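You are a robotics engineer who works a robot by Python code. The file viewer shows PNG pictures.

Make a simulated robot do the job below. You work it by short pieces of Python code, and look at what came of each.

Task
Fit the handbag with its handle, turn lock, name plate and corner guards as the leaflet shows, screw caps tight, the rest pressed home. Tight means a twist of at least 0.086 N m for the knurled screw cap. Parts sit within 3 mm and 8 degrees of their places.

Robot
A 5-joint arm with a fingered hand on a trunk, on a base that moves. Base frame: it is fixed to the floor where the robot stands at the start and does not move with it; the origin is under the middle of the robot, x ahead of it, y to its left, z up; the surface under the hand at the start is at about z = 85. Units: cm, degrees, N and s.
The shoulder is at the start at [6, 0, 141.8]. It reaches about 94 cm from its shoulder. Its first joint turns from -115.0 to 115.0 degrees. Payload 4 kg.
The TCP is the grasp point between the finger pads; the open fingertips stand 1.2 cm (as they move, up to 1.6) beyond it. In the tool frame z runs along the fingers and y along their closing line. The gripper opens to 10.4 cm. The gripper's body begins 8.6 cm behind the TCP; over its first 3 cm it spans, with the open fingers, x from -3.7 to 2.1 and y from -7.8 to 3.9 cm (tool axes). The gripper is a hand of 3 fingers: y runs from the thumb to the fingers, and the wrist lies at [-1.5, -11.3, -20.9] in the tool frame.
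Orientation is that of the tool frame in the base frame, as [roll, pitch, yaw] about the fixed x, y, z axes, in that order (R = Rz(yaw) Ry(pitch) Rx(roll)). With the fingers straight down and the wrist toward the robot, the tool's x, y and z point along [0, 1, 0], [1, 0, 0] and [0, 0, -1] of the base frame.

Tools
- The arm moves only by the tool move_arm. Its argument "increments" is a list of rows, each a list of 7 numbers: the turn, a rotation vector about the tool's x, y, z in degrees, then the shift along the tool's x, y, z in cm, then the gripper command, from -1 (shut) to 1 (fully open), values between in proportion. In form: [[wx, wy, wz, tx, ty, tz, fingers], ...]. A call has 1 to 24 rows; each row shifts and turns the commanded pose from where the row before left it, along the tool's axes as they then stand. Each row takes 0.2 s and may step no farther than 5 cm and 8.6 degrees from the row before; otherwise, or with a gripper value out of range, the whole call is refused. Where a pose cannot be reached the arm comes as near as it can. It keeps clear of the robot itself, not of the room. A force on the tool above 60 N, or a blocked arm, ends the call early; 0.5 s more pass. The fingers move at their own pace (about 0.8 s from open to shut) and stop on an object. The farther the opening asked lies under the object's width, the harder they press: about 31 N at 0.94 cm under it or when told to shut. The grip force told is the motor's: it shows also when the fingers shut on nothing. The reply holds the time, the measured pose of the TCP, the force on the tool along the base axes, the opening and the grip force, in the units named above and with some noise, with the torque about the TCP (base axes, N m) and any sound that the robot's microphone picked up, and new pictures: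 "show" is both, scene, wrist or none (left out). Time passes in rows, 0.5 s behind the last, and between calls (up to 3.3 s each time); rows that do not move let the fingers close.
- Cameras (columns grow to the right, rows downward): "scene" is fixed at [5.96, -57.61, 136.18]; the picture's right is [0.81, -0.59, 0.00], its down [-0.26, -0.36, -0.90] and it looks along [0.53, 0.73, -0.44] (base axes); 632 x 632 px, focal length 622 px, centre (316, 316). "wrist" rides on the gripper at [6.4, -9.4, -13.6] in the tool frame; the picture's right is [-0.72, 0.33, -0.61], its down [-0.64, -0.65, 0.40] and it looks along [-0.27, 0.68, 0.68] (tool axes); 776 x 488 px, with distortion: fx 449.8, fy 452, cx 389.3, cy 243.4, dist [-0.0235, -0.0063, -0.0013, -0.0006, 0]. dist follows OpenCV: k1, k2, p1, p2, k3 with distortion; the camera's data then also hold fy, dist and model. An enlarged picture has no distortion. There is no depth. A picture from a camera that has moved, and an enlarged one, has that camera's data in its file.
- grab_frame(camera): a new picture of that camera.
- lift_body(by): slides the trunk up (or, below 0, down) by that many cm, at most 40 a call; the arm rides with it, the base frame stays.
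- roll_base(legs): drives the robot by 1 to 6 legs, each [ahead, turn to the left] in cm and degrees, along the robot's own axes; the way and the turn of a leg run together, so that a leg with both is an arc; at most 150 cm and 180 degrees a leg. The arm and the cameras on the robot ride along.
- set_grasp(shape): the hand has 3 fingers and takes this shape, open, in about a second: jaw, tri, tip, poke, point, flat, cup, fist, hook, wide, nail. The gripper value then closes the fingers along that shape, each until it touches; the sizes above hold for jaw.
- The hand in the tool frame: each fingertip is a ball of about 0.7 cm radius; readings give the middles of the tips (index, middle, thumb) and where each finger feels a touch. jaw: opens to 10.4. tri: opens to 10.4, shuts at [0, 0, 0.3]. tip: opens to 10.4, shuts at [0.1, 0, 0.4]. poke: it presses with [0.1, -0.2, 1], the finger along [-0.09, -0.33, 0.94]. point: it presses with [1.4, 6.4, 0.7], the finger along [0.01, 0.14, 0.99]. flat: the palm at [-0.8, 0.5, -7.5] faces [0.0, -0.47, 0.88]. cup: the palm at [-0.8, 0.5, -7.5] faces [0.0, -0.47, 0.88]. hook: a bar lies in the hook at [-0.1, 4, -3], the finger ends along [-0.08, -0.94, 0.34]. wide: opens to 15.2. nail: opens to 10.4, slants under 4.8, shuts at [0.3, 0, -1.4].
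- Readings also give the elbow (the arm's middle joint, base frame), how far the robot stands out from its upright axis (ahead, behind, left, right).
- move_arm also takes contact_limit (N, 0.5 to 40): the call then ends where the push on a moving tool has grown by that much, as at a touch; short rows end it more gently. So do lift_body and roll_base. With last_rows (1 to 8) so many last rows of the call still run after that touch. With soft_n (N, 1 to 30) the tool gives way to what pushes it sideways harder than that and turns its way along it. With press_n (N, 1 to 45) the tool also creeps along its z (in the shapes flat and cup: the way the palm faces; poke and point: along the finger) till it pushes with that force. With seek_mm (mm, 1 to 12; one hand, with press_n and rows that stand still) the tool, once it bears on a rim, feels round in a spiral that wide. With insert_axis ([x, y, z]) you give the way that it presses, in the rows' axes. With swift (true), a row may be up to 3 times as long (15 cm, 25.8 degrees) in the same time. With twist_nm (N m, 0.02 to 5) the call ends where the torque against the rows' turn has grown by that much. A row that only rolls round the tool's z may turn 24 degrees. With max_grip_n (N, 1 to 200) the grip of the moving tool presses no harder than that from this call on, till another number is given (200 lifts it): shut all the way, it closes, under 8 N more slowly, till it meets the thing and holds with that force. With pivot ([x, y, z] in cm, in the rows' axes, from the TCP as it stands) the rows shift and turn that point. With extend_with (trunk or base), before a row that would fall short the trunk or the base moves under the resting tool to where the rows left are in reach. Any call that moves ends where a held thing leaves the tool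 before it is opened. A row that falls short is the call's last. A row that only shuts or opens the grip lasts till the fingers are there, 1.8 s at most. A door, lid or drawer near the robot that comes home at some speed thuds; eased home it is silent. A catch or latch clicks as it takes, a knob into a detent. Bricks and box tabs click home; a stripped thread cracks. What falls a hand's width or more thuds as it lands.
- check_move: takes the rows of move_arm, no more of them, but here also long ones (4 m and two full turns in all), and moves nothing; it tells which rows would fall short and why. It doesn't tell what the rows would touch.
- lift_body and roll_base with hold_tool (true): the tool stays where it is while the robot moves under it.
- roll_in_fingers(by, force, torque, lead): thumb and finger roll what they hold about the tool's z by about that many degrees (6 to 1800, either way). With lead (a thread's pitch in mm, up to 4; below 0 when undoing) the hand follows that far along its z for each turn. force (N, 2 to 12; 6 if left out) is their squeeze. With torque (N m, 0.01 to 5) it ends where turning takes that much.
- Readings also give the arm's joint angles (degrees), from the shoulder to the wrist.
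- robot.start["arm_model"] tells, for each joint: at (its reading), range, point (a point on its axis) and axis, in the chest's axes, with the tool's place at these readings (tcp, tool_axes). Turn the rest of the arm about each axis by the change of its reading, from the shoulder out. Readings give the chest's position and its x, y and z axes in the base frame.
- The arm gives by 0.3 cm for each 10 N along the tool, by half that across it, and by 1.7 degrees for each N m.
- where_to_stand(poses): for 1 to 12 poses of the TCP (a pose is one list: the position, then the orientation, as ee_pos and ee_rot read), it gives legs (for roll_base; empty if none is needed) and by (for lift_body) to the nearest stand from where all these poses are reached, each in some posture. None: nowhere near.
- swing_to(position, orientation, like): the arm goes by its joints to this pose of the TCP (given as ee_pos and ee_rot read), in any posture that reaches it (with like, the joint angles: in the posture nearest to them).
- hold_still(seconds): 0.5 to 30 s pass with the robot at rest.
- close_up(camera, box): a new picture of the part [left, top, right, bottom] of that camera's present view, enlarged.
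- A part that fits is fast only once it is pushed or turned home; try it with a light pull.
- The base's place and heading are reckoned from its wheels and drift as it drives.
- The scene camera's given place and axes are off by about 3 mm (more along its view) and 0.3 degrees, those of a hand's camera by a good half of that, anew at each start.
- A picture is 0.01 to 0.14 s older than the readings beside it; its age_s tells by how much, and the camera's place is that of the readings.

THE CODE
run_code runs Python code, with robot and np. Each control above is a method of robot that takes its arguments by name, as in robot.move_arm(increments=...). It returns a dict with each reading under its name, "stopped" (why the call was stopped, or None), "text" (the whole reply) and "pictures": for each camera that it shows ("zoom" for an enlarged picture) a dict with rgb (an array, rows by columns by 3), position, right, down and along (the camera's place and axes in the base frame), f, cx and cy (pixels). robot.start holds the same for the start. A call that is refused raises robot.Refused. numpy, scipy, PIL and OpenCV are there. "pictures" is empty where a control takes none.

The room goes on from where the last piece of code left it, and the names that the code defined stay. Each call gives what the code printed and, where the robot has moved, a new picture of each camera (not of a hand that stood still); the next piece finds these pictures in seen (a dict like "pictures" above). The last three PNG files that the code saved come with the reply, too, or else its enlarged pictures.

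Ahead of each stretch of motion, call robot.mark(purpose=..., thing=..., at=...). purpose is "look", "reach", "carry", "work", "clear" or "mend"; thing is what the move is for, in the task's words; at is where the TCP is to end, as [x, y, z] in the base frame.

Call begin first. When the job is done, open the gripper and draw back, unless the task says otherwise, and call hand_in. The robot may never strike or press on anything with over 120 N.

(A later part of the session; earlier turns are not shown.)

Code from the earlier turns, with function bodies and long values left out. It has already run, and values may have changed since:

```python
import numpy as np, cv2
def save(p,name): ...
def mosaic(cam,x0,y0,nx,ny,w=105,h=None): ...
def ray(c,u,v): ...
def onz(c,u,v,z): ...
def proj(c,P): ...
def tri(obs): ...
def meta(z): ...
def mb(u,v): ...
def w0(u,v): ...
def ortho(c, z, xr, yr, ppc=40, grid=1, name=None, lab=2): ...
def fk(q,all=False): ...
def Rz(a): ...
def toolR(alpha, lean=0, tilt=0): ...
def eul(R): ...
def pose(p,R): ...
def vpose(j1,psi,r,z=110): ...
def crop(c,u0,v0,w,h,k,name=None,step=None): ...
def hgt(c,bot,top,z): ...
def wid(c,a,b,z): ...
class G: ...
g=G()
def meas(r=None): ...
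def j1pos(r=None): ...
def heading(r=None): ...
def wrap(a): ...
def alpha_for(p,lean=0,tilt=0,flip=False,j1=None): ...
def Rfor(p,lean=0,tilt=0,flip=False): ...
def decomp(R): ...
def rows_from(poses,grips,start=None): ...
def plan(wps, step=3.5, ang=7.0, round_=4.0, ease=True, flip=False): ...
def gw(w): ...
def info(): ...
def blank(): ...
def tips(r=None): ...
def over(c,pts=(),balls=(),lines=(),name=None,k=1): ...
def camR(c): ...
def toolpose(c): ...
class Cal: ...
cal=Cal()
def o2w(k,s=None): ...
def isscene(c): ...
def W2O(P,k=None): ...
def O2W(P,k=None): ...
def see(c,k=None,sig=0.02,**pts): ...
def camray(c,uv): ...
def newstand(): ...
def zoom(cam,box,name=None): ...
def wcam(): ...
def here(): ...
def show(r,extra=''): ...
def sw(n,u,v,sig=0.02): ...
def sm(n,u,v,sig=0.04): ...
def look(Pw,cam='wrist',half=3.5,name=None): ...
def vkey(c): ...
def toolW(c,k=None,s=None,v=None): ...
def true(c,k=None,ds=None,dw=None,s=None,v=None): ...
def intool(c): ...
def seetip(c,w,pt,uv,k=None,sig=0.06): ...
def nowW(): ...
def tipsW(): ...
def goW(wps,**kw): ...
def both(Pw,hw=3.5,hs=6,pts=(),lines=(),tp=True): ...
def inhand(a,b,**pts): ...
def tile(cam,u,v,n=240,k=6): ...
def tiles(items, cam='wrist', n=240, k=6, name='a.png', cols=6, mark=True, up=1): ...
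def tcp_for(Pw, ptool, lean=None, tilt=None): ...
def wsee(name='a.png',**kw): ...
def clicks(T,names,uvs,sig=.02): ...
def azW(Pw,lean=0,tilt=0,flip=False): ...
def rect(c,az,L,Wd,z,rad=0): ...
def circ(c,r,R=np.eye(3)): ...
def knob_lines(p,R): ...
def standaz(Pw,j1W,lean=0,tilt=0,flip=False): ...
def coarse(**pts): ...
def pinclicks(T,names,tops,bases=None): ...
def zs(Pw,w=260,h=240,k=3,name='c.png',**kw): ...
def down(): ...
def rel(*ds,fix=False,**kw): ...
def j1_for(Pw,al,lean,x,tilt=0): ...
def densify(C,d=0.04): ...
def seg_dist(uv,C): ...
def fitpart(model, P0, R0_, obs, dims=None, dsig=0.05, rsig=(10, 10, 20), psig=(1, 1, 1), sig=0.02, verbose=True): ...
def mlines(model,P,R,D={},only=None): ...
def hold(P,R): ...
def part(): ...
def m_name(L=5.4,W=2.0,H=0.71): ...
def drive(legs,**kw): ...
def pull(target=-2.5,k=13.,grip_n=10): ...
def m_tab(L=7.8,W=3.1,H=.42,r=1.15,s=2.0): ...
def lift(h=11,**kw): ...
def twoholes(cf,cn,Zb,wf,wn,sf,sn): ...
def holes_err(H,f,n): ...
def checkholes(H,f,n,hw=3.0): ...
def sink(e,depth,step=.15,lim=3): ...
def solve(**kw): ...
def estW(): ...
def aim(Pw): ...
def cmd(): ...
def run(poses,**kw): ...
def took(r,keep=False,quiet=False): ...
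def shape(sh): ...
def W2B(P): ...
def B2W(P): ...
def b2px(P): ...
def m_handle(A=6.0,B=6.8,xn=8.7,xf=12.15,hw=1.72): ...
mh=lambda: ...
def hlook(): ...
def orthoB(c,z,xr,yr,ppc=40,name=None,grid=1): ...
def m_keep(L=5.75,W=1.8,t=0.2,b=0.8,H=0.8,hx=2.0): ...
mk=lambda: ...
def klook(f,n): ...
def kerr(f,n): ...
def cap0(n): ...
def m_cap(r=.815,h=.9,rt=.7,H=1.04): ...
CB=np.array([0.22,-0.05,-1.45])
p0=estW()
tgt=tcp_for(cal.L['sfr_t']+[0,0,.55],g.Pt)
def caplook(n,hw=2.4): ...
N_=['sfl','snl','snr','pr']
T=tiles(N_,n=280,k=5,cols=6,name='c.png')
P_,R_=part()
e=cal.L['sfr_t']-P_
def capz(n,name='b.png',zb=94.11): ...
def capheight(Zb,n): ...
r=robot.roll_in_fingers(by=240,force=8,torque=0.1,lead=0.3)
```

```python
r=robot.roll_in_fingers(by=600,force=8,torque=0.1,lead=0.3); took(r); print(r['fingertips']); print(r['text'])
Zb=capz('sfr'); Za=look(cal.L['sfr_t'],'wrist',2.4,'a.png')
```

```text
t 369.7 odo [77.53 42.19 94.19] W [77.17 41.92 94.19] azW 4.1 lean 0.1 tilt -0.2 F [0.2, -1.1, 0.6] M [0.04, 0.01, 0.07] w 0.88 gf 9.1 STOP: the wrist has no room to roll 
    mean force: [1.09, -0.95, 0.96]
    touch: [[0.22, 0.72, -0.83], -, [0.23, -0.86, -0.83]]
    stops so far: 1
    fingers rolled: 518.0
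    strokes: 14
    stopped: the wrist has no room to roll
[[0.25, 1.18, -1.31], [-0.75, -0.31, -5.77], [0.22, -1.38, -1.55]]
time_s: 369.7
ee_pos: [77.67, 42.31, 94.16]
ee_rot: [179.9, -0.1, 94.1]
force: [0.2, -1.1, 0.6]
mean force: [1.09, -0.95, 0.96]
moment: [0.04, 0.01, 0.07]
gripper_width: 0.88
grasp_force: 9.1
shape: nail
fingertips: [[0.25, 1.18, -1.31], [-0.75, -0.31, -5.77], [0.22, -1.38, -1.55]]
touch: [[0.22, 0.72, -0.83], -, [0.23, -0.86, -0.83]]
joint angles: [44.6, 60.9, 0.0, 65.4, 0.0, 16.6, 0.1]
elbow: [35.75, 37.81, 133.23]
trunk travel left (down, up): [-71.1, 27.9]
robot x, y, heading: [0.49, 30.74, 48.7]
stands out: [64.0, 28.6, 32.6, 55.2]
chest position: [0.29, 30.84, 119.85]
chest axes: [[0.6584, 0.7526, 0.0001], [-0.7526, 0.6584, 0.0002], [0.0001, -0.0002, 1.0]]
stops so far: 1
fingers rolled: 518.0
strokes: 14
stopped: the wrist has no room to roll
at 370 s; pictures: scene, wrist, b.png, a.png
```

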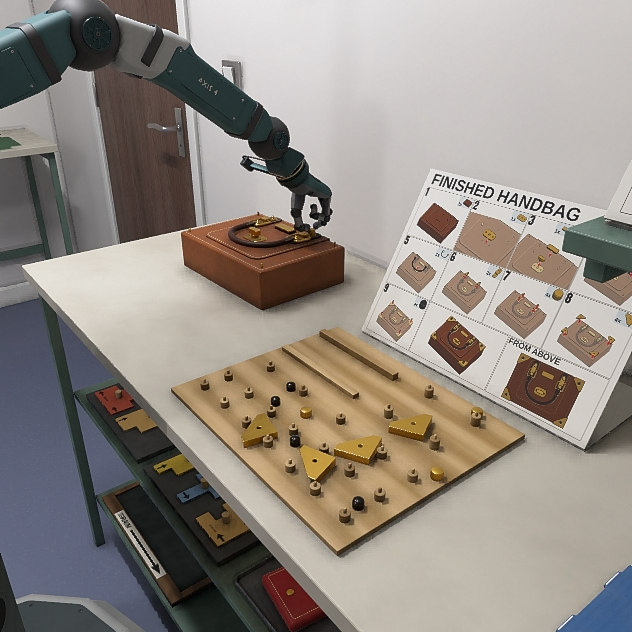

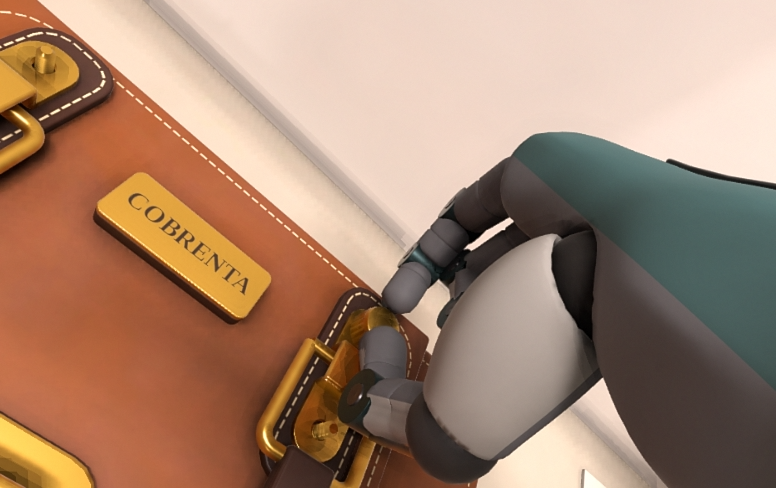

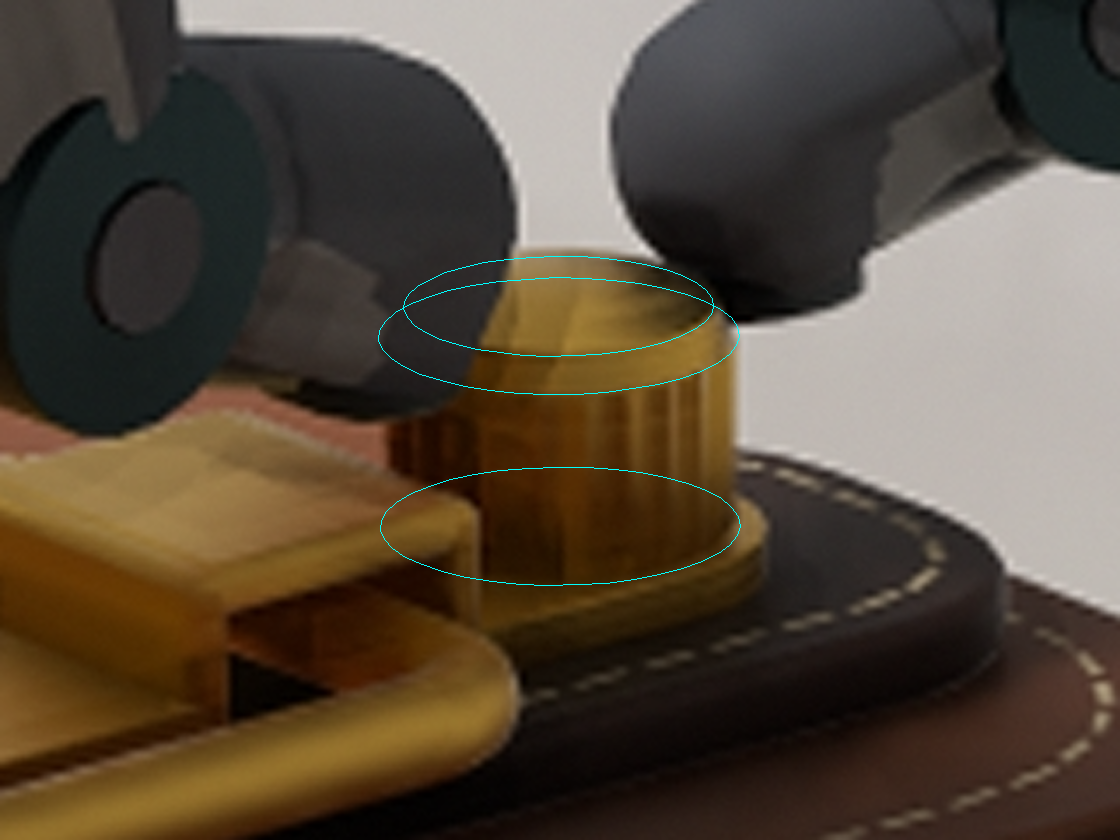

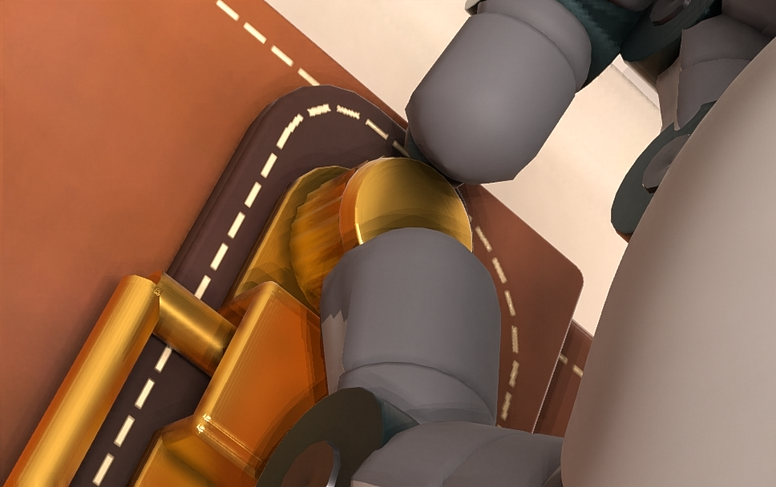

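```python
PV=np.array([0.25,-0.07,-1.2])
def pivposes(C,steps,tilt=None):
    out=[]; ti=g.tilt if tilt is None else tilt
    for le,dz in steps:
        c=C+[0,0,dz]; q=c.copy()
        for i in range(4): q=c-Rfor(q,le,ti)@PV
        out.append((q,Rfor(q,le,ti)))
    return out
def moments(n=6):
    M=[];F=[]
    for i in range(n):
        r=robot.move_arm(increments=[[0,0,0,0,0,0,g.grip]]); M.append(r['moment']); F.append(r['force'])
    return np.mean(M,0),np.mean(F,0)
p,R=here(); g.cmd=(p,Rfor(p,0,0)); CP=p+g.cmd[1]@PV; g.tilt=0
r=run(pivposes(CP,[(0,0),(0,0),(-4,-.05),(-8,-.12),(-11,-.17),(-11,-.17)]),grip=gw(1.95))
CP=CP+[0,0,-.17]; g.lean=-11
Zb=capz('sfr'); Za=look(cal.L['sfr_t'],'wrist',2.4,'a.png')
```

```text
t 371.7 odo [77.81 41.99 94.06] W [77.44 41.72 94.06] azW 19.1 lean -11.1 tilt 0.1 F [0.0, -0.4, 0.8] M [0.03, -0.02, -0.01] w 2.03 gf 0.0  
    stops so far: 1
at 372 s; pictures: scene, wrist, b.png, a.png
```

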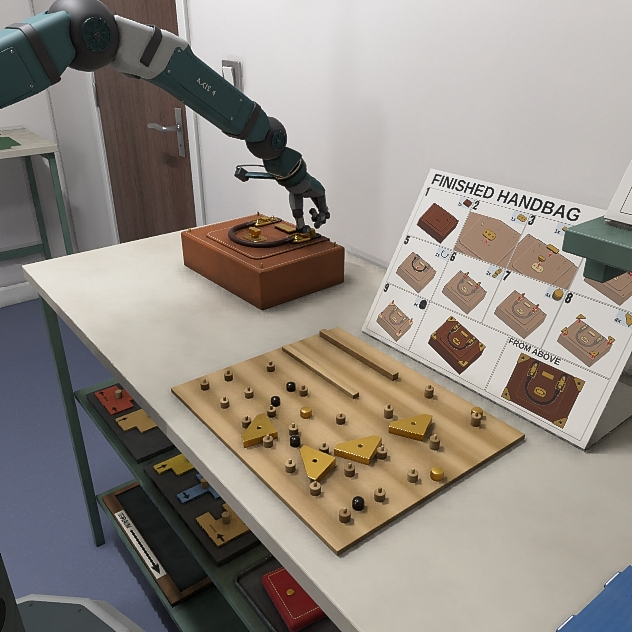

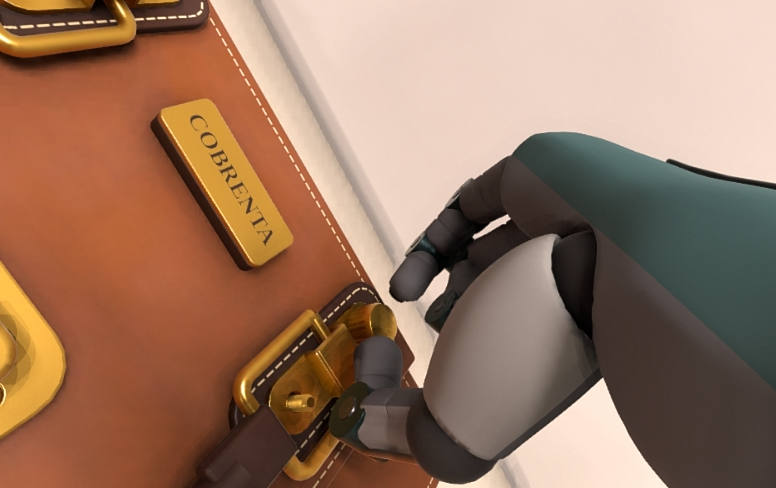

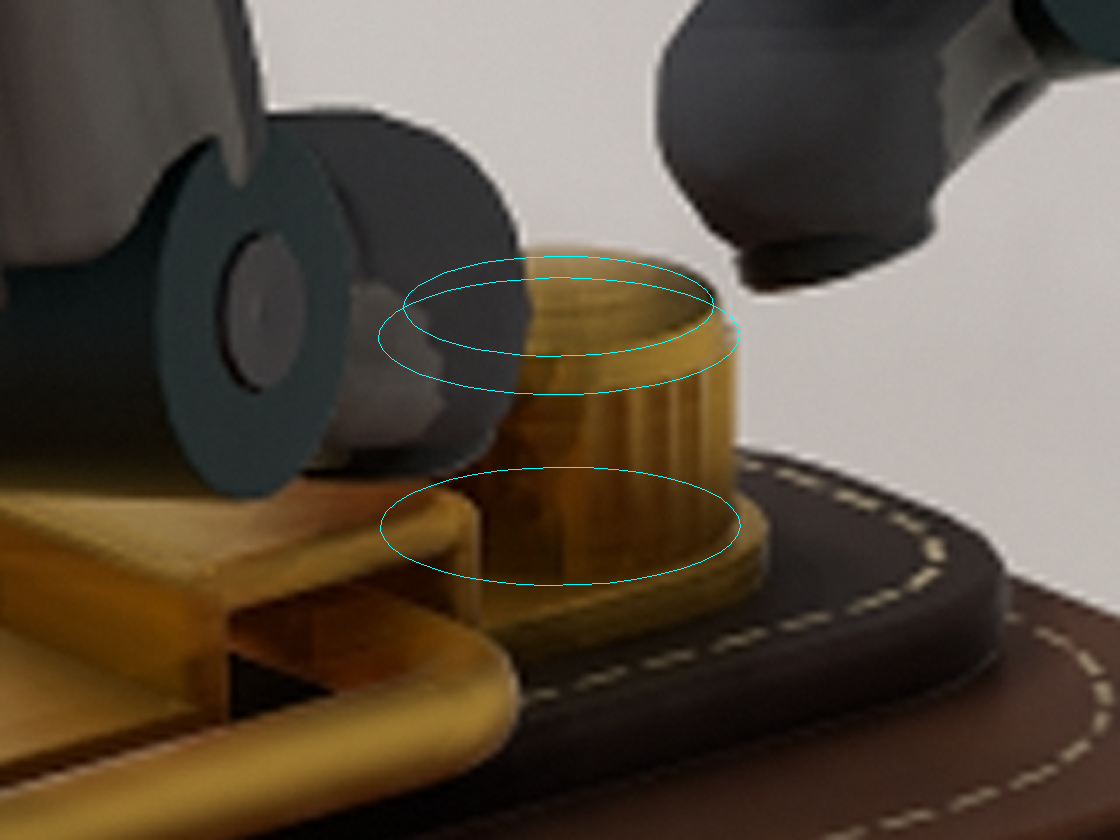

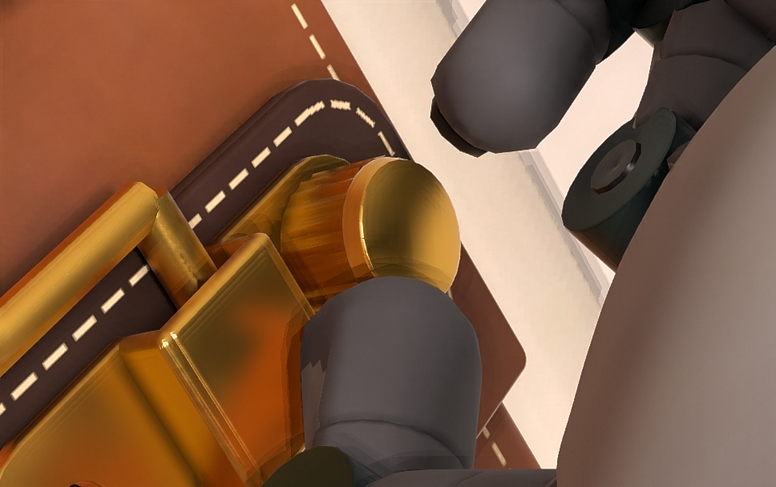

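```python
CP=CP+[0,0,-.06]
r=run(pivposes(CP,[(-11,0),(-11,0),(-11,0)]),grip=[g.grip,-1,-1],max_grip_n=18); print(r['fingertips'])
r=robot.hold_still(seconds=0.5); print(r['text'])
g.st=r
Zb=capz('sfr'); Za=look(cal.L['sfr_t'],'wrist',2.4,'a.png')
```

```text
t 373.4 odo [77.68 42.08 94.02] W [77.32 41.81 94.02] azW 19.0 lean -11.0 tilt 0.0 F [-0.3, 1.0, 2.1] M [-0.02, -0.02, 0.07] w 0.96 gf 17.9  
    mean force: [0.26, -0.52, 1.02]
    touch: [[0.42, 0.83, -0.64], -, [0.18, -0.95, -0.87]]
    stops so far: 1
[[0.62, 1.12, -1.3], [-0.98, -0.42, -5.5], [0.2, -1.42, -1.57]]
time_s: 373.9
ee_pos: [77.91, 41.93, 94.09]
ee_rot: [-180.0, 10.9, 109.0]
force: [0.9, -2.3, 3.0]
mean force: [0.88, -1.17, 2.53]
moment: [0.04, -0.01, -0.11]
gripper_width: 0.88
grasp_force: 18.2
shape: nail
fingertips: [[0.78, 1.15, -1.26], [-0.9, -0.3, -5.8], [0.24, -1.4, -1.47]]
touch: [[0.66, 0.69, -0.74], -, [0.42, -0.84, -0.93]]
joint angles: [44.0, 61.0, 0.0, 65.4, 0.0, 15.3, -17.8]
elbow: [35.69, 37.75, 133.1]
trunk travel left (down, up): [-71.1, 27.9]
robot x, y, heading: [0.49, 30.73, 48.7]
stands out: [65.4, 28.6, 32.6, 54.0]
chest position: [0.22, 30.81, 119.88]
chest axes: [[0.6586, 0.7525, 0.0002], [-0.7525, 0.6586, 0.0001], [-0.0001, -0.0002, 1.0]]
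stops so far: 1
at 374 s; pictures: scene, wrist, b.png, a.png
```

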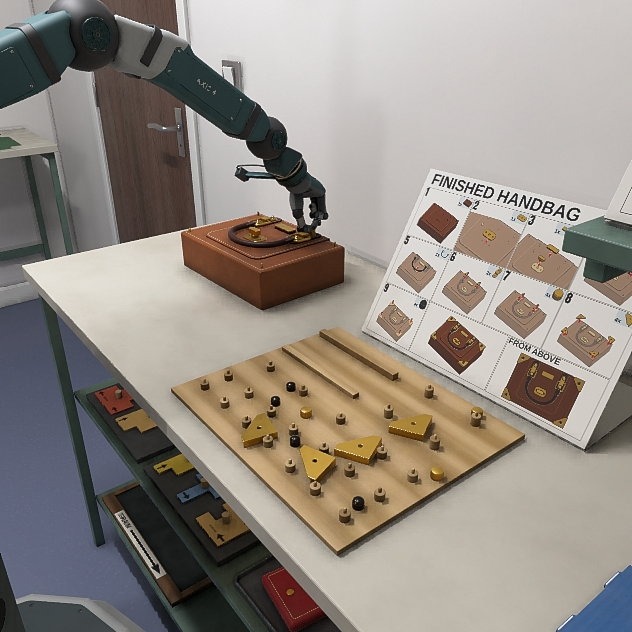

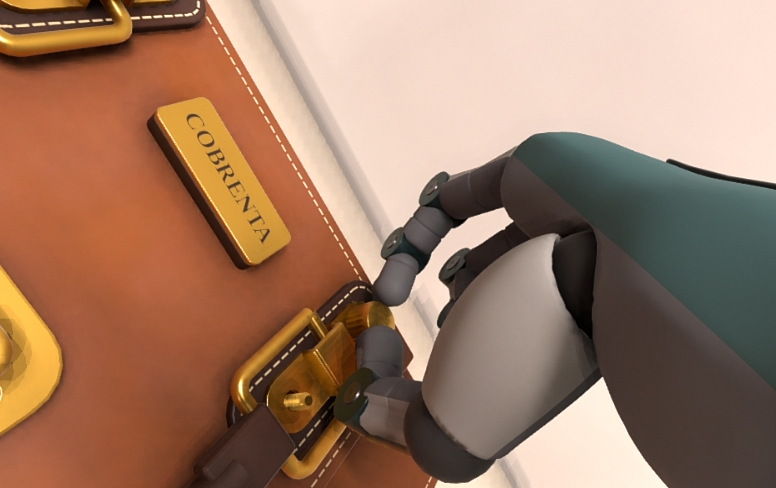

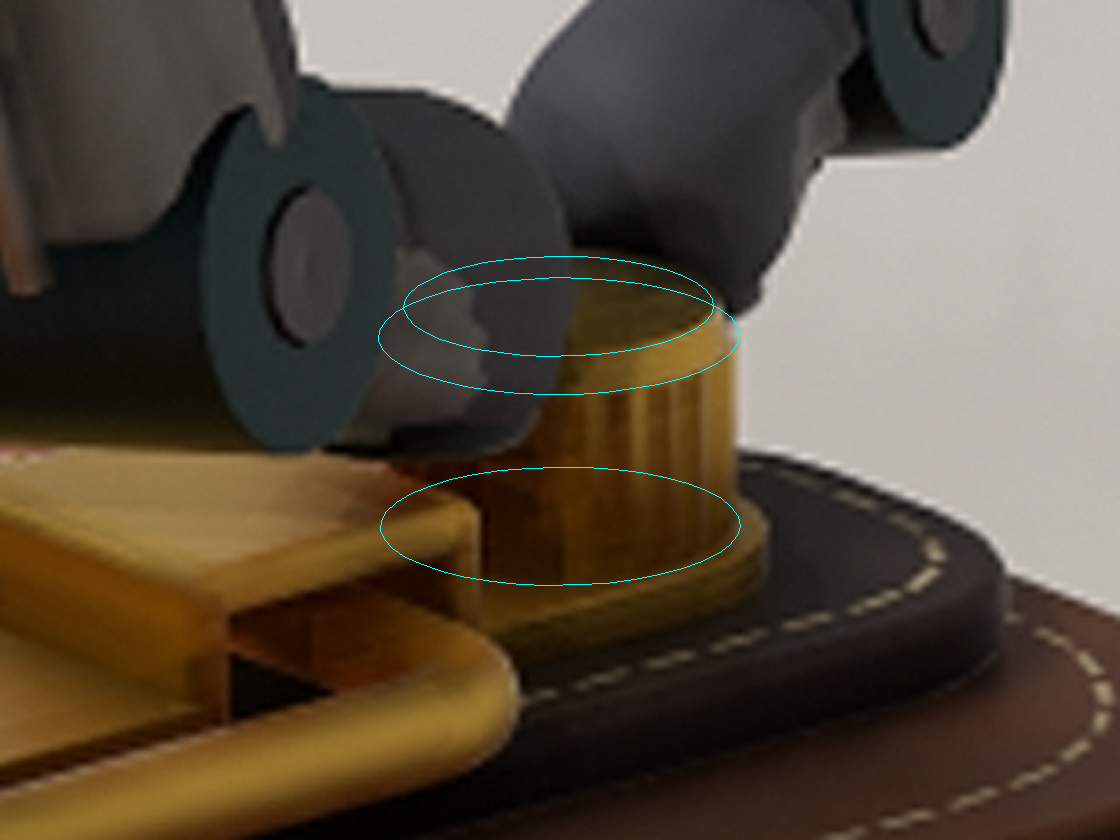

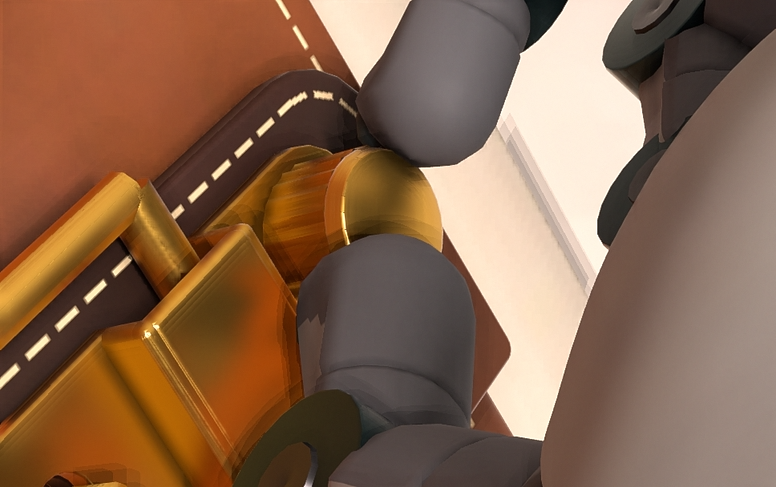

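```python
def reads(n=3):
    M=[];F=[]
    for i in range(n):
        r=robot.hold_still(seconds=0.5); M.append(r['moment']); F.append(r['mean force'])
    print('   Mz',[m[2] for m in M],'M',np.mean(M,0),'F',np.mean(F,0),'gf',r['grasp_force'],'tips',r['fingertips'][0],r['fingertips'][2],'touch',r.get('touch')); return np.mean(M,0)
for le in ((-9,-7),(-5,-3)):
    r=run(pivposes(CP,[(l,0) for l in le]),grip=-1,max_grip_n=15); g.lean=le[-1]
    m=reads(2)
Zb=capz('sfr'); Za=look(cal.L['sfr_t'],'wrist',2.4,'a.png')
```

```text
t 374.9 odo [77.73 42.09 93.98] W [77.37 41.83 93.98] azW 13.7 lean -7.0 tilt -0.3 F [-0.6, -2.3, 3.2] M [0.01, 0.05, 0.07] w 0.89 gf 15.0  
    touch: [[0.29, 0.55, -0.8], -, [0.15, -0.87, -0.89]]
    stops so far: 1
   Mz [0.05, 0.02] M [0.015 0.02  0.035] F [-0.105 -2.325  2.415] gf 14.5 tips [0.31, 1.19, -1.32] [0.2, -1.36, -1.5] touch [[0.21, 0.68, -0.76], None, [0.15, -0.85, -0.85]]
t 376.6 odo [77.56 41.96 94.04] W [77.19 41.69 94.04] azW 8.5 lean -3.0 tilt -0.0 F [0.5, -4.1, 3.0] M [0.06, 0.0, 0.11] w 0.94 gf 14.7  
    touch: [[0.13, 0.66, -0.74], -, [0.06, -0.98, -0.86]]
    stops so far: 1
   Mz [0.13, 0.08] M [0.045 0.035 0.105] F [ 0.66  -4.215  2.53 ] gf 14.3 tips [0.33, 1.07, -1.37] [0.16, -1.41, -1.46] touch [[0.11, 0.62, -0.82], None, [0.09, -0.86, -0.94]]
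at 378 s; pictures: scene, wrist, b.png, a.png
```

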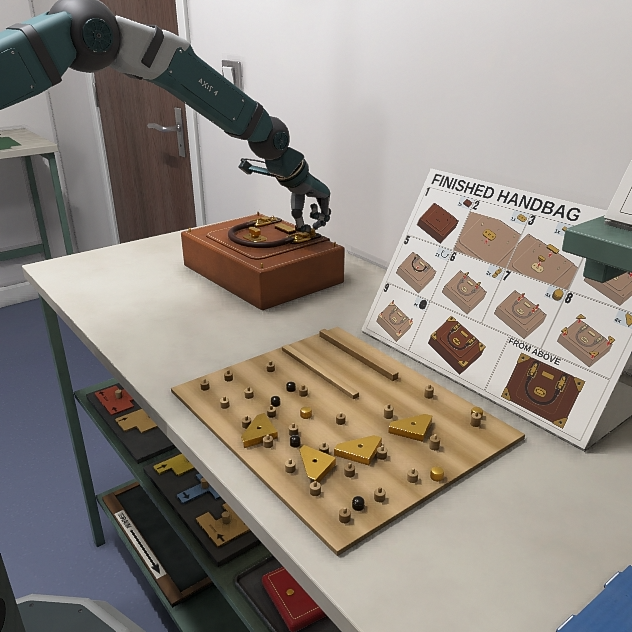

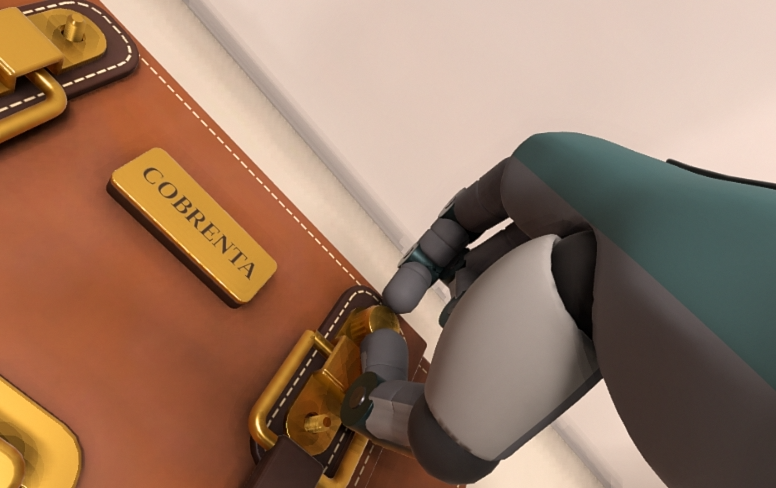

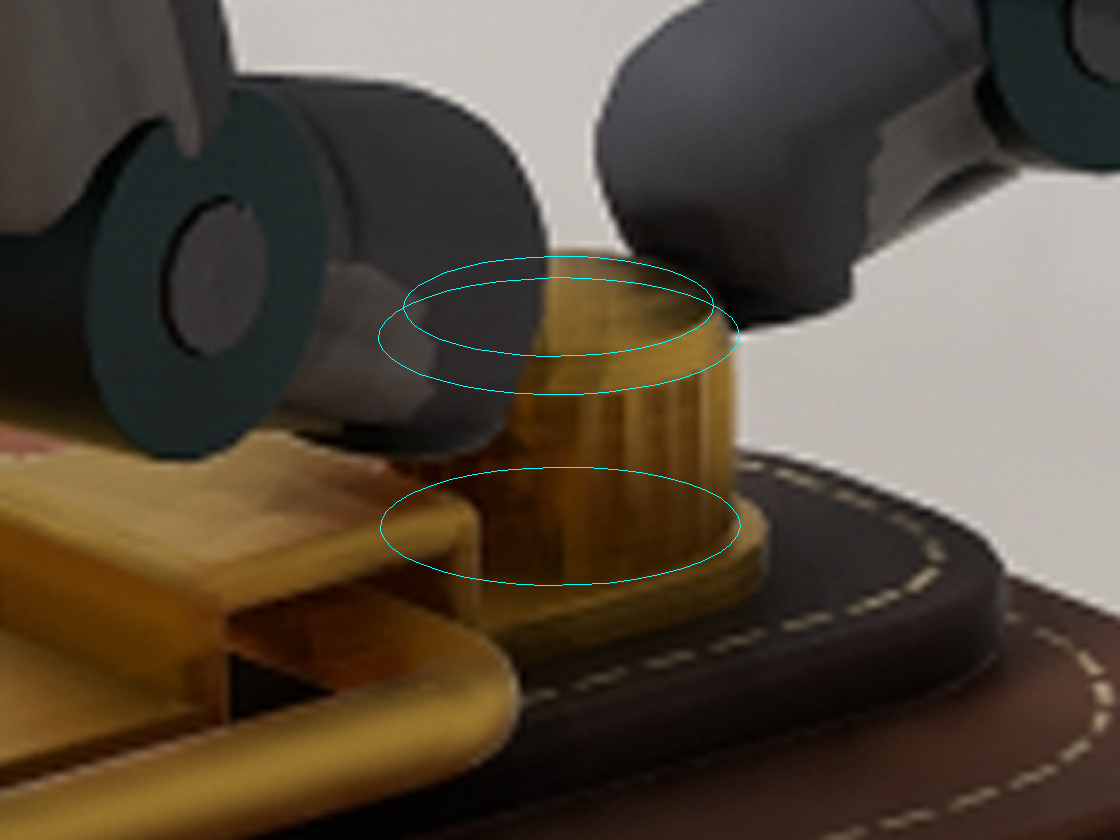

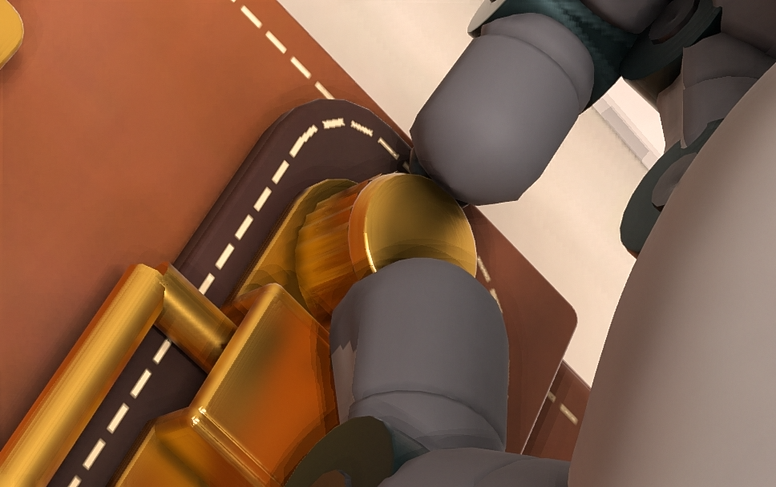

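```python
CP=CP+[0,-0.04,0]
r=run(pivposes(CP,[(-1,0),(0,0)]),grip=-1,max_grip_n=16); g.lean=0
m=reads(5)
Zb=capz('sfr'); Za=look(cal.L['sfr_t'],'wrist',2.4,'a.png')
```

```text
t 378.3 odo [77.52 42.13 94.06] W [77.16 41.86 94.06] azW 4.4 lean -0.1 tilt -0.2 F [1.0, -5.1, 2.8] M [0.02, 0.03, 0.11] w 0.95 gf 16.3  
    touch: [[0.2, 0.58, -0.77], -, [0.14, -0.88, -1.0]]
    stops so far: 1
   Mz [0.1, 0.12, 0.1, 0.13, 0.08] M [0.032 0.008 0.106] F [ 0.536 -4.064  2.474] gf 16.1 tips [0.33, 1.07, -1.37] [0.26, -1.38, -1.49] touch [[0.2, 0.47, -0.78], None, [0.08, -0.92, -0.79]]
at 381 s; pictures: scene, wrist, b.png, a.png
```

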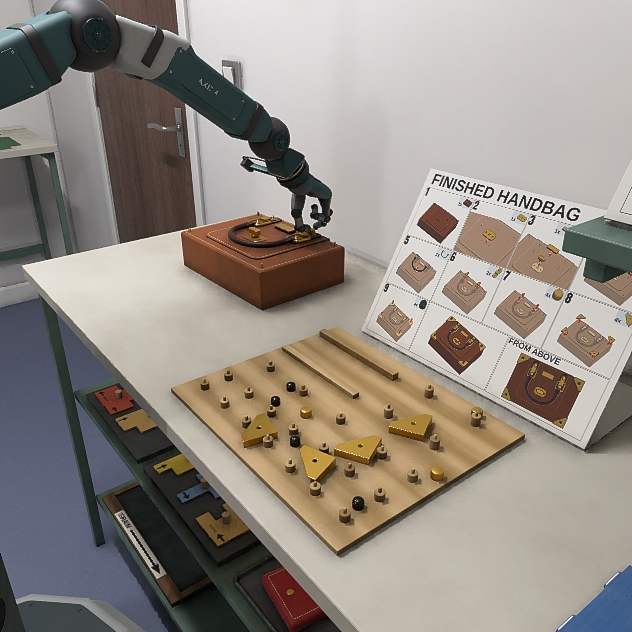

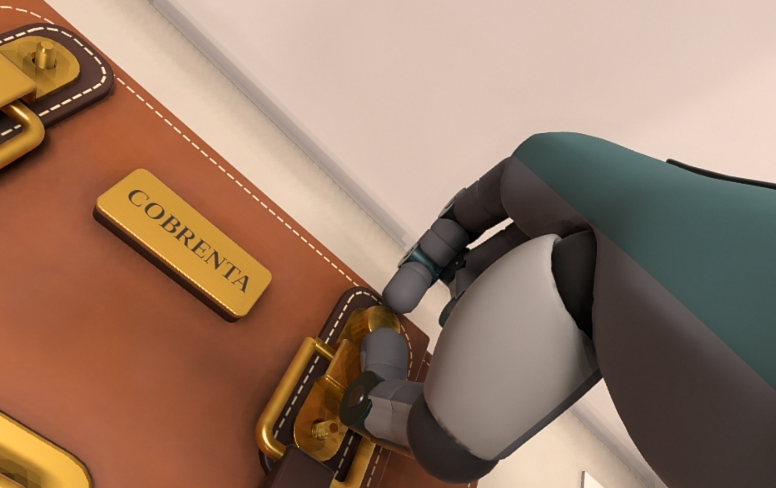

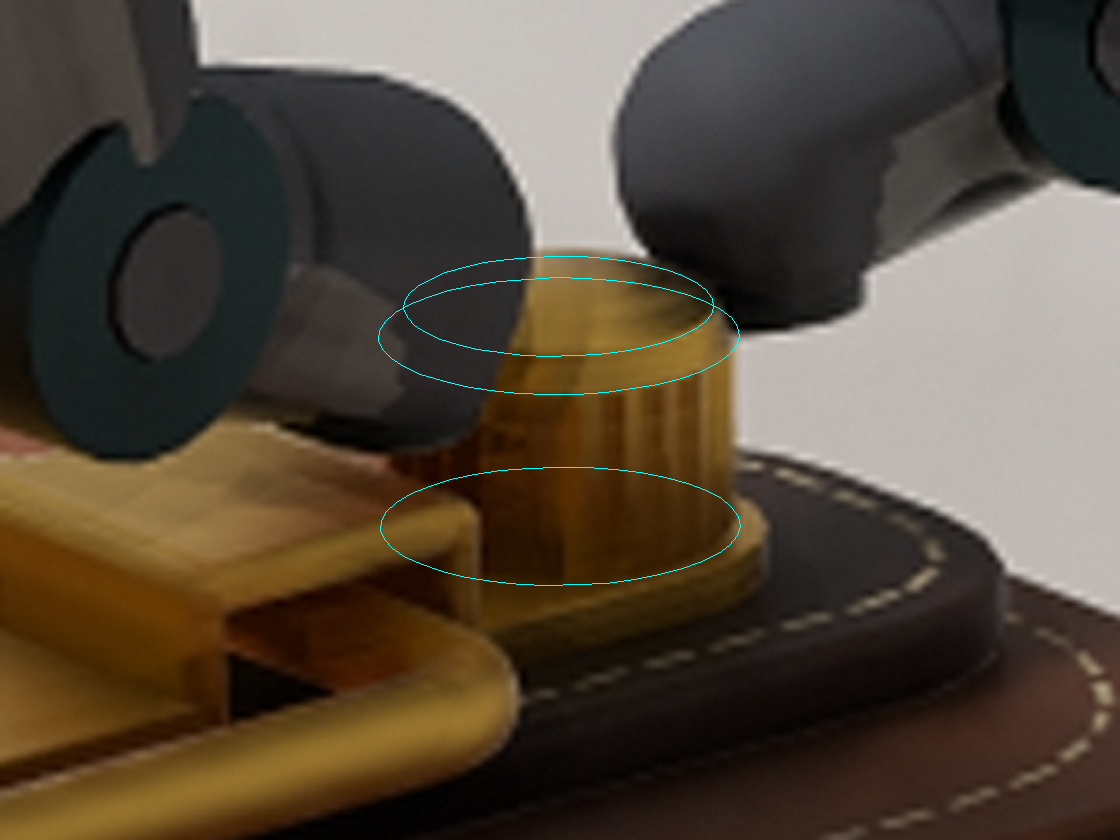

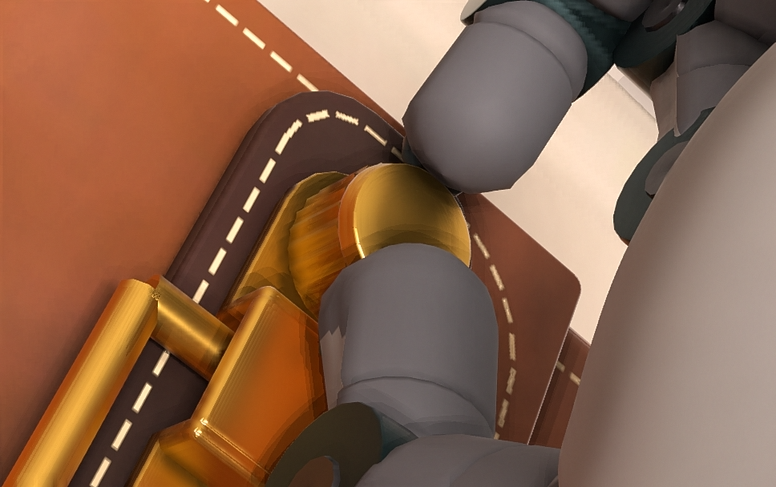

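```python
r=run(pivposes(CP,[(0,0),(1.7,0),(3.4,0),(5,0)]),grip=-1,max_grip_n=22); g.lean=5
m=reads(4)
Zb=capz('sfr'); Za=look(cal.L['sfr_t'],'wrist',2.4,'a.png')
```

```text
t 382.0 odo [77.63 42.18 94.11] W [77.26 41.91 94.11] azW -2.6 lean 4.8 tilt -0.0 F [0.6, -4.4, 2.7] M [0.06, 0.01, 0.11] w 0.91 gf 22.5  
    touch: [[0.1, 0.6, -0.8], -, [0.25, -0.9, -0.94]]
    stops so far: 1
   Mz [0.14, 0.15, 0.12, 0.12] M [0.037 0.003 0.133] F [ 0.432 -4.345  2.428] gf 21.8 tips [0.4, 1.1, -1.28] [0.26, -1.38, -1.49] touch [[0.11, 0.6, -0.81], None, [0.26, -0.91, -0.95]]
at 384 s; pictures: scene, wrist, b.png, a.png
```

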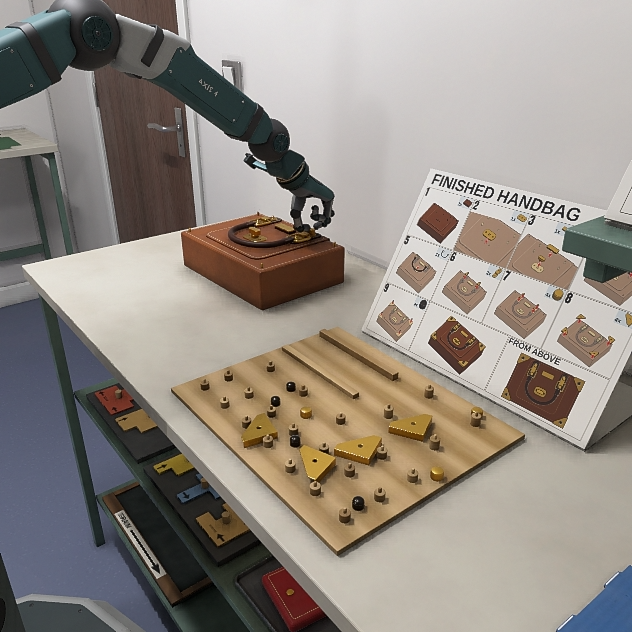

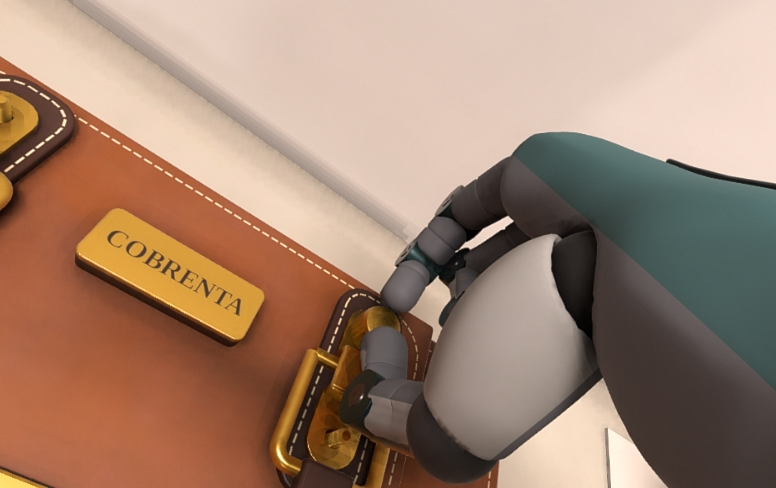

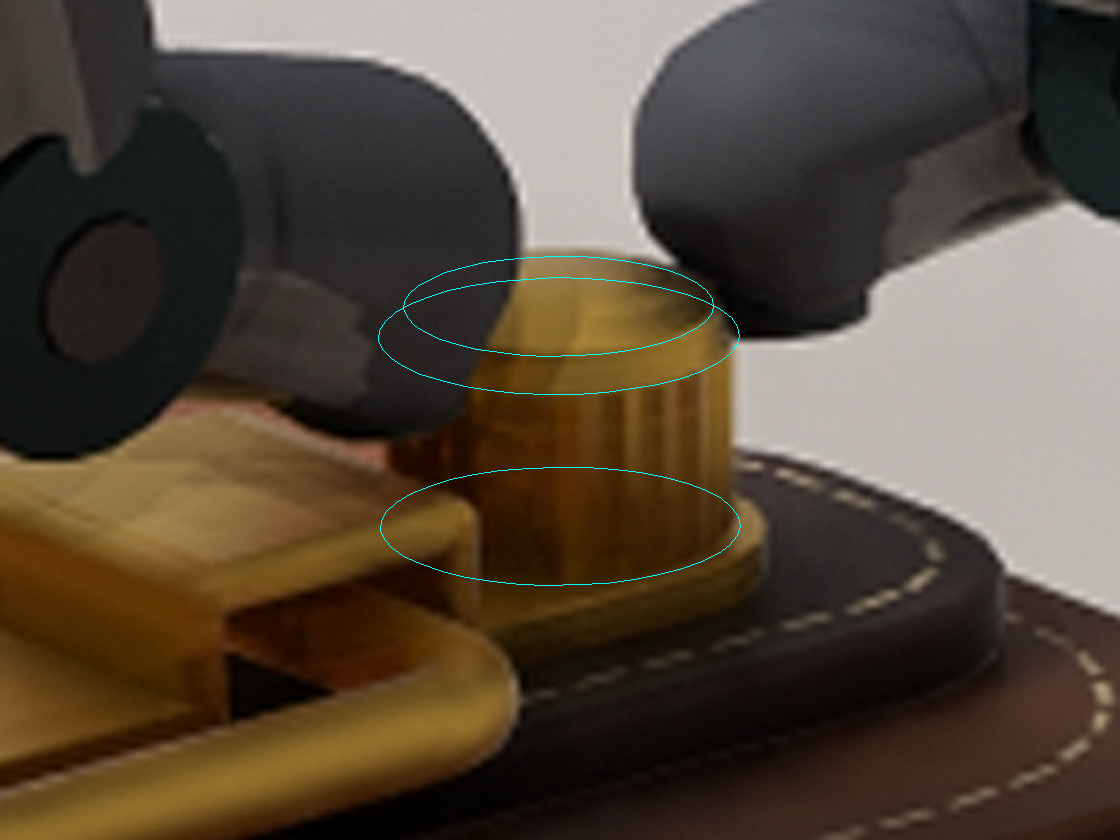

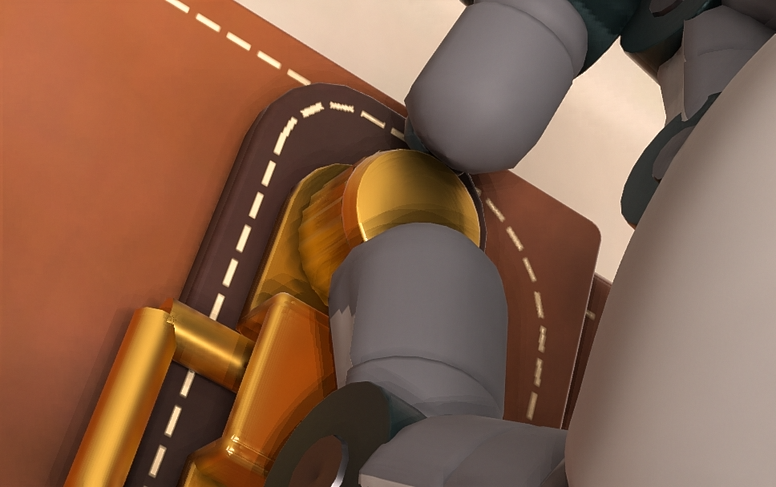

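```python
robot.mark(purpose='clear',thing='knurled screw cap',at=[77,42,97.5])
r=run(pivposes(CP,[(5,0),(5,0),(5,.3),(5,1.0)]),grip=gw(1.95),max_grip_n=6)
g.cmd=None if np.linalg.norm(g.cmd[0]-here()[0])>.35 else g.cmd
robot.mark(purpose='reach',thing='knurled screw cap',at=[51.2,-19.4,85.5])
g.lean=12; g.tilt=0; CB=np.array([0.27,-0.15,-1.45])
p0=estW(); tgt=tcp_for(cap0('gcap4')+[0,0,3.4],CB); print(tgt,azW(tgt,12))
r=goW([(p0+[-.3,-.5,2.6],5,0),([71,32,98],6,0),([61,10,96.5],8,0),tgt+[.3,1.2,2.5],tgt],grip=gw(1.95),step=4.0,round_=5)
a,b=both(cap0('gcap4')+[0,0,1.4],3.6,5,lines=mlines(m_cap,cap0('gcap4'),np.eye(3)))
N_=['pn','G4','p_far','gcap3']; T=tiles(N_,n=280,k=4,cols=4,name='c.png')
```

```text
t 386.2 odo [77.56 42.25 94.92] W [77.2  41.99 94.92] azW -2.7 lean 4.8 tilt -0.1 F [-0.8, 0.3, -0.5] M [0.01, 0.03, 0.0] w 1.95 gf 0.1  
    stops so far: 1
Traceback (most recent call last):
  File "code183", line 3, in <module>
    g.cmd=None if np.linalg.norm(g.cmd[0]-here()[0])>.35 else g.cmd
                                 ~~~~~^^^
TypeError: 'NoneType' object is not subscriptable
at 386 s; pictures: scene, wrist
```

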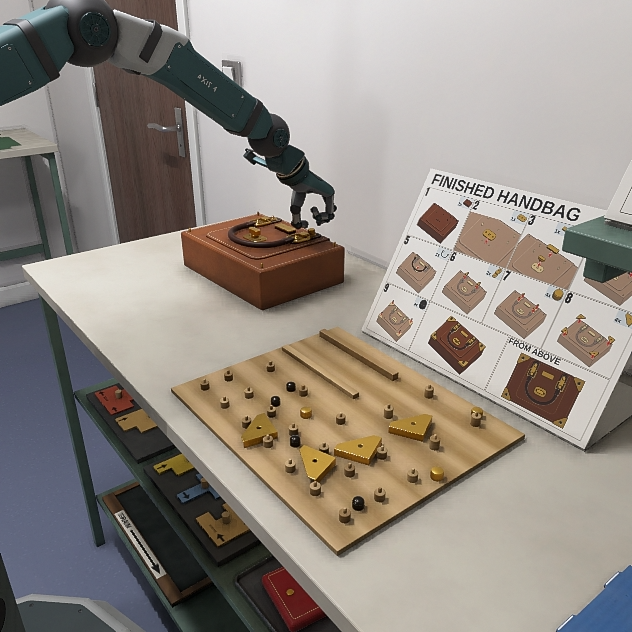

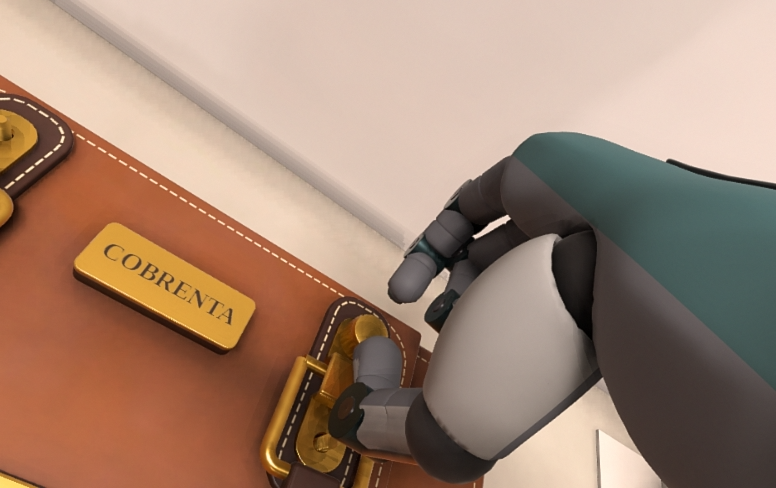

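```python
robot.mark(purpose='reach',thing='knurled screw cap',at=[51.2,-19.4,85.5])
g.lean=12; g.tilt=0; CB=np.array([0.27,-0.15,-1.45])
p0=estW(); tgt=tcp_for(cap0('gcap4')+[0,0,3.4],CB); print(tgt,azW(tgt,12))
r=goW([(p0+[-.3,-.5,2.6],5,0),([71,32,98],6,0),([61,10,96.5],8,0),tgt+[.3,1.2,2.5],tgt],grip=gw(1.95),step=4.0,round_=5)
a,b=both(cap0('gcap4')+[0,0,1.4],3.6,5,lines=mlines(m_cap,cap0('gcap4'),np.eye(3)))
N_=['pn','G4','p_far','gcap3']; T=tiles(N_,n=280,k=4,cols=4,name='c.png')
```

```text
[ 51.399 -19.263  87.856] -66.2702681719308
t 390.8 odo [ 51.67 -18.89  87.69] W [ 51.32 -19.16  87.69] azW -66.3 lean 11.9 tilt 0.2 F [0.4, -0.5, -0.6] M [0.01, 0.04, 0.01] w 1.95 gf 0.0  
    stops so far: 1
at 391 s; pictures: scene, wrist, a.png, b.png, c.png
```

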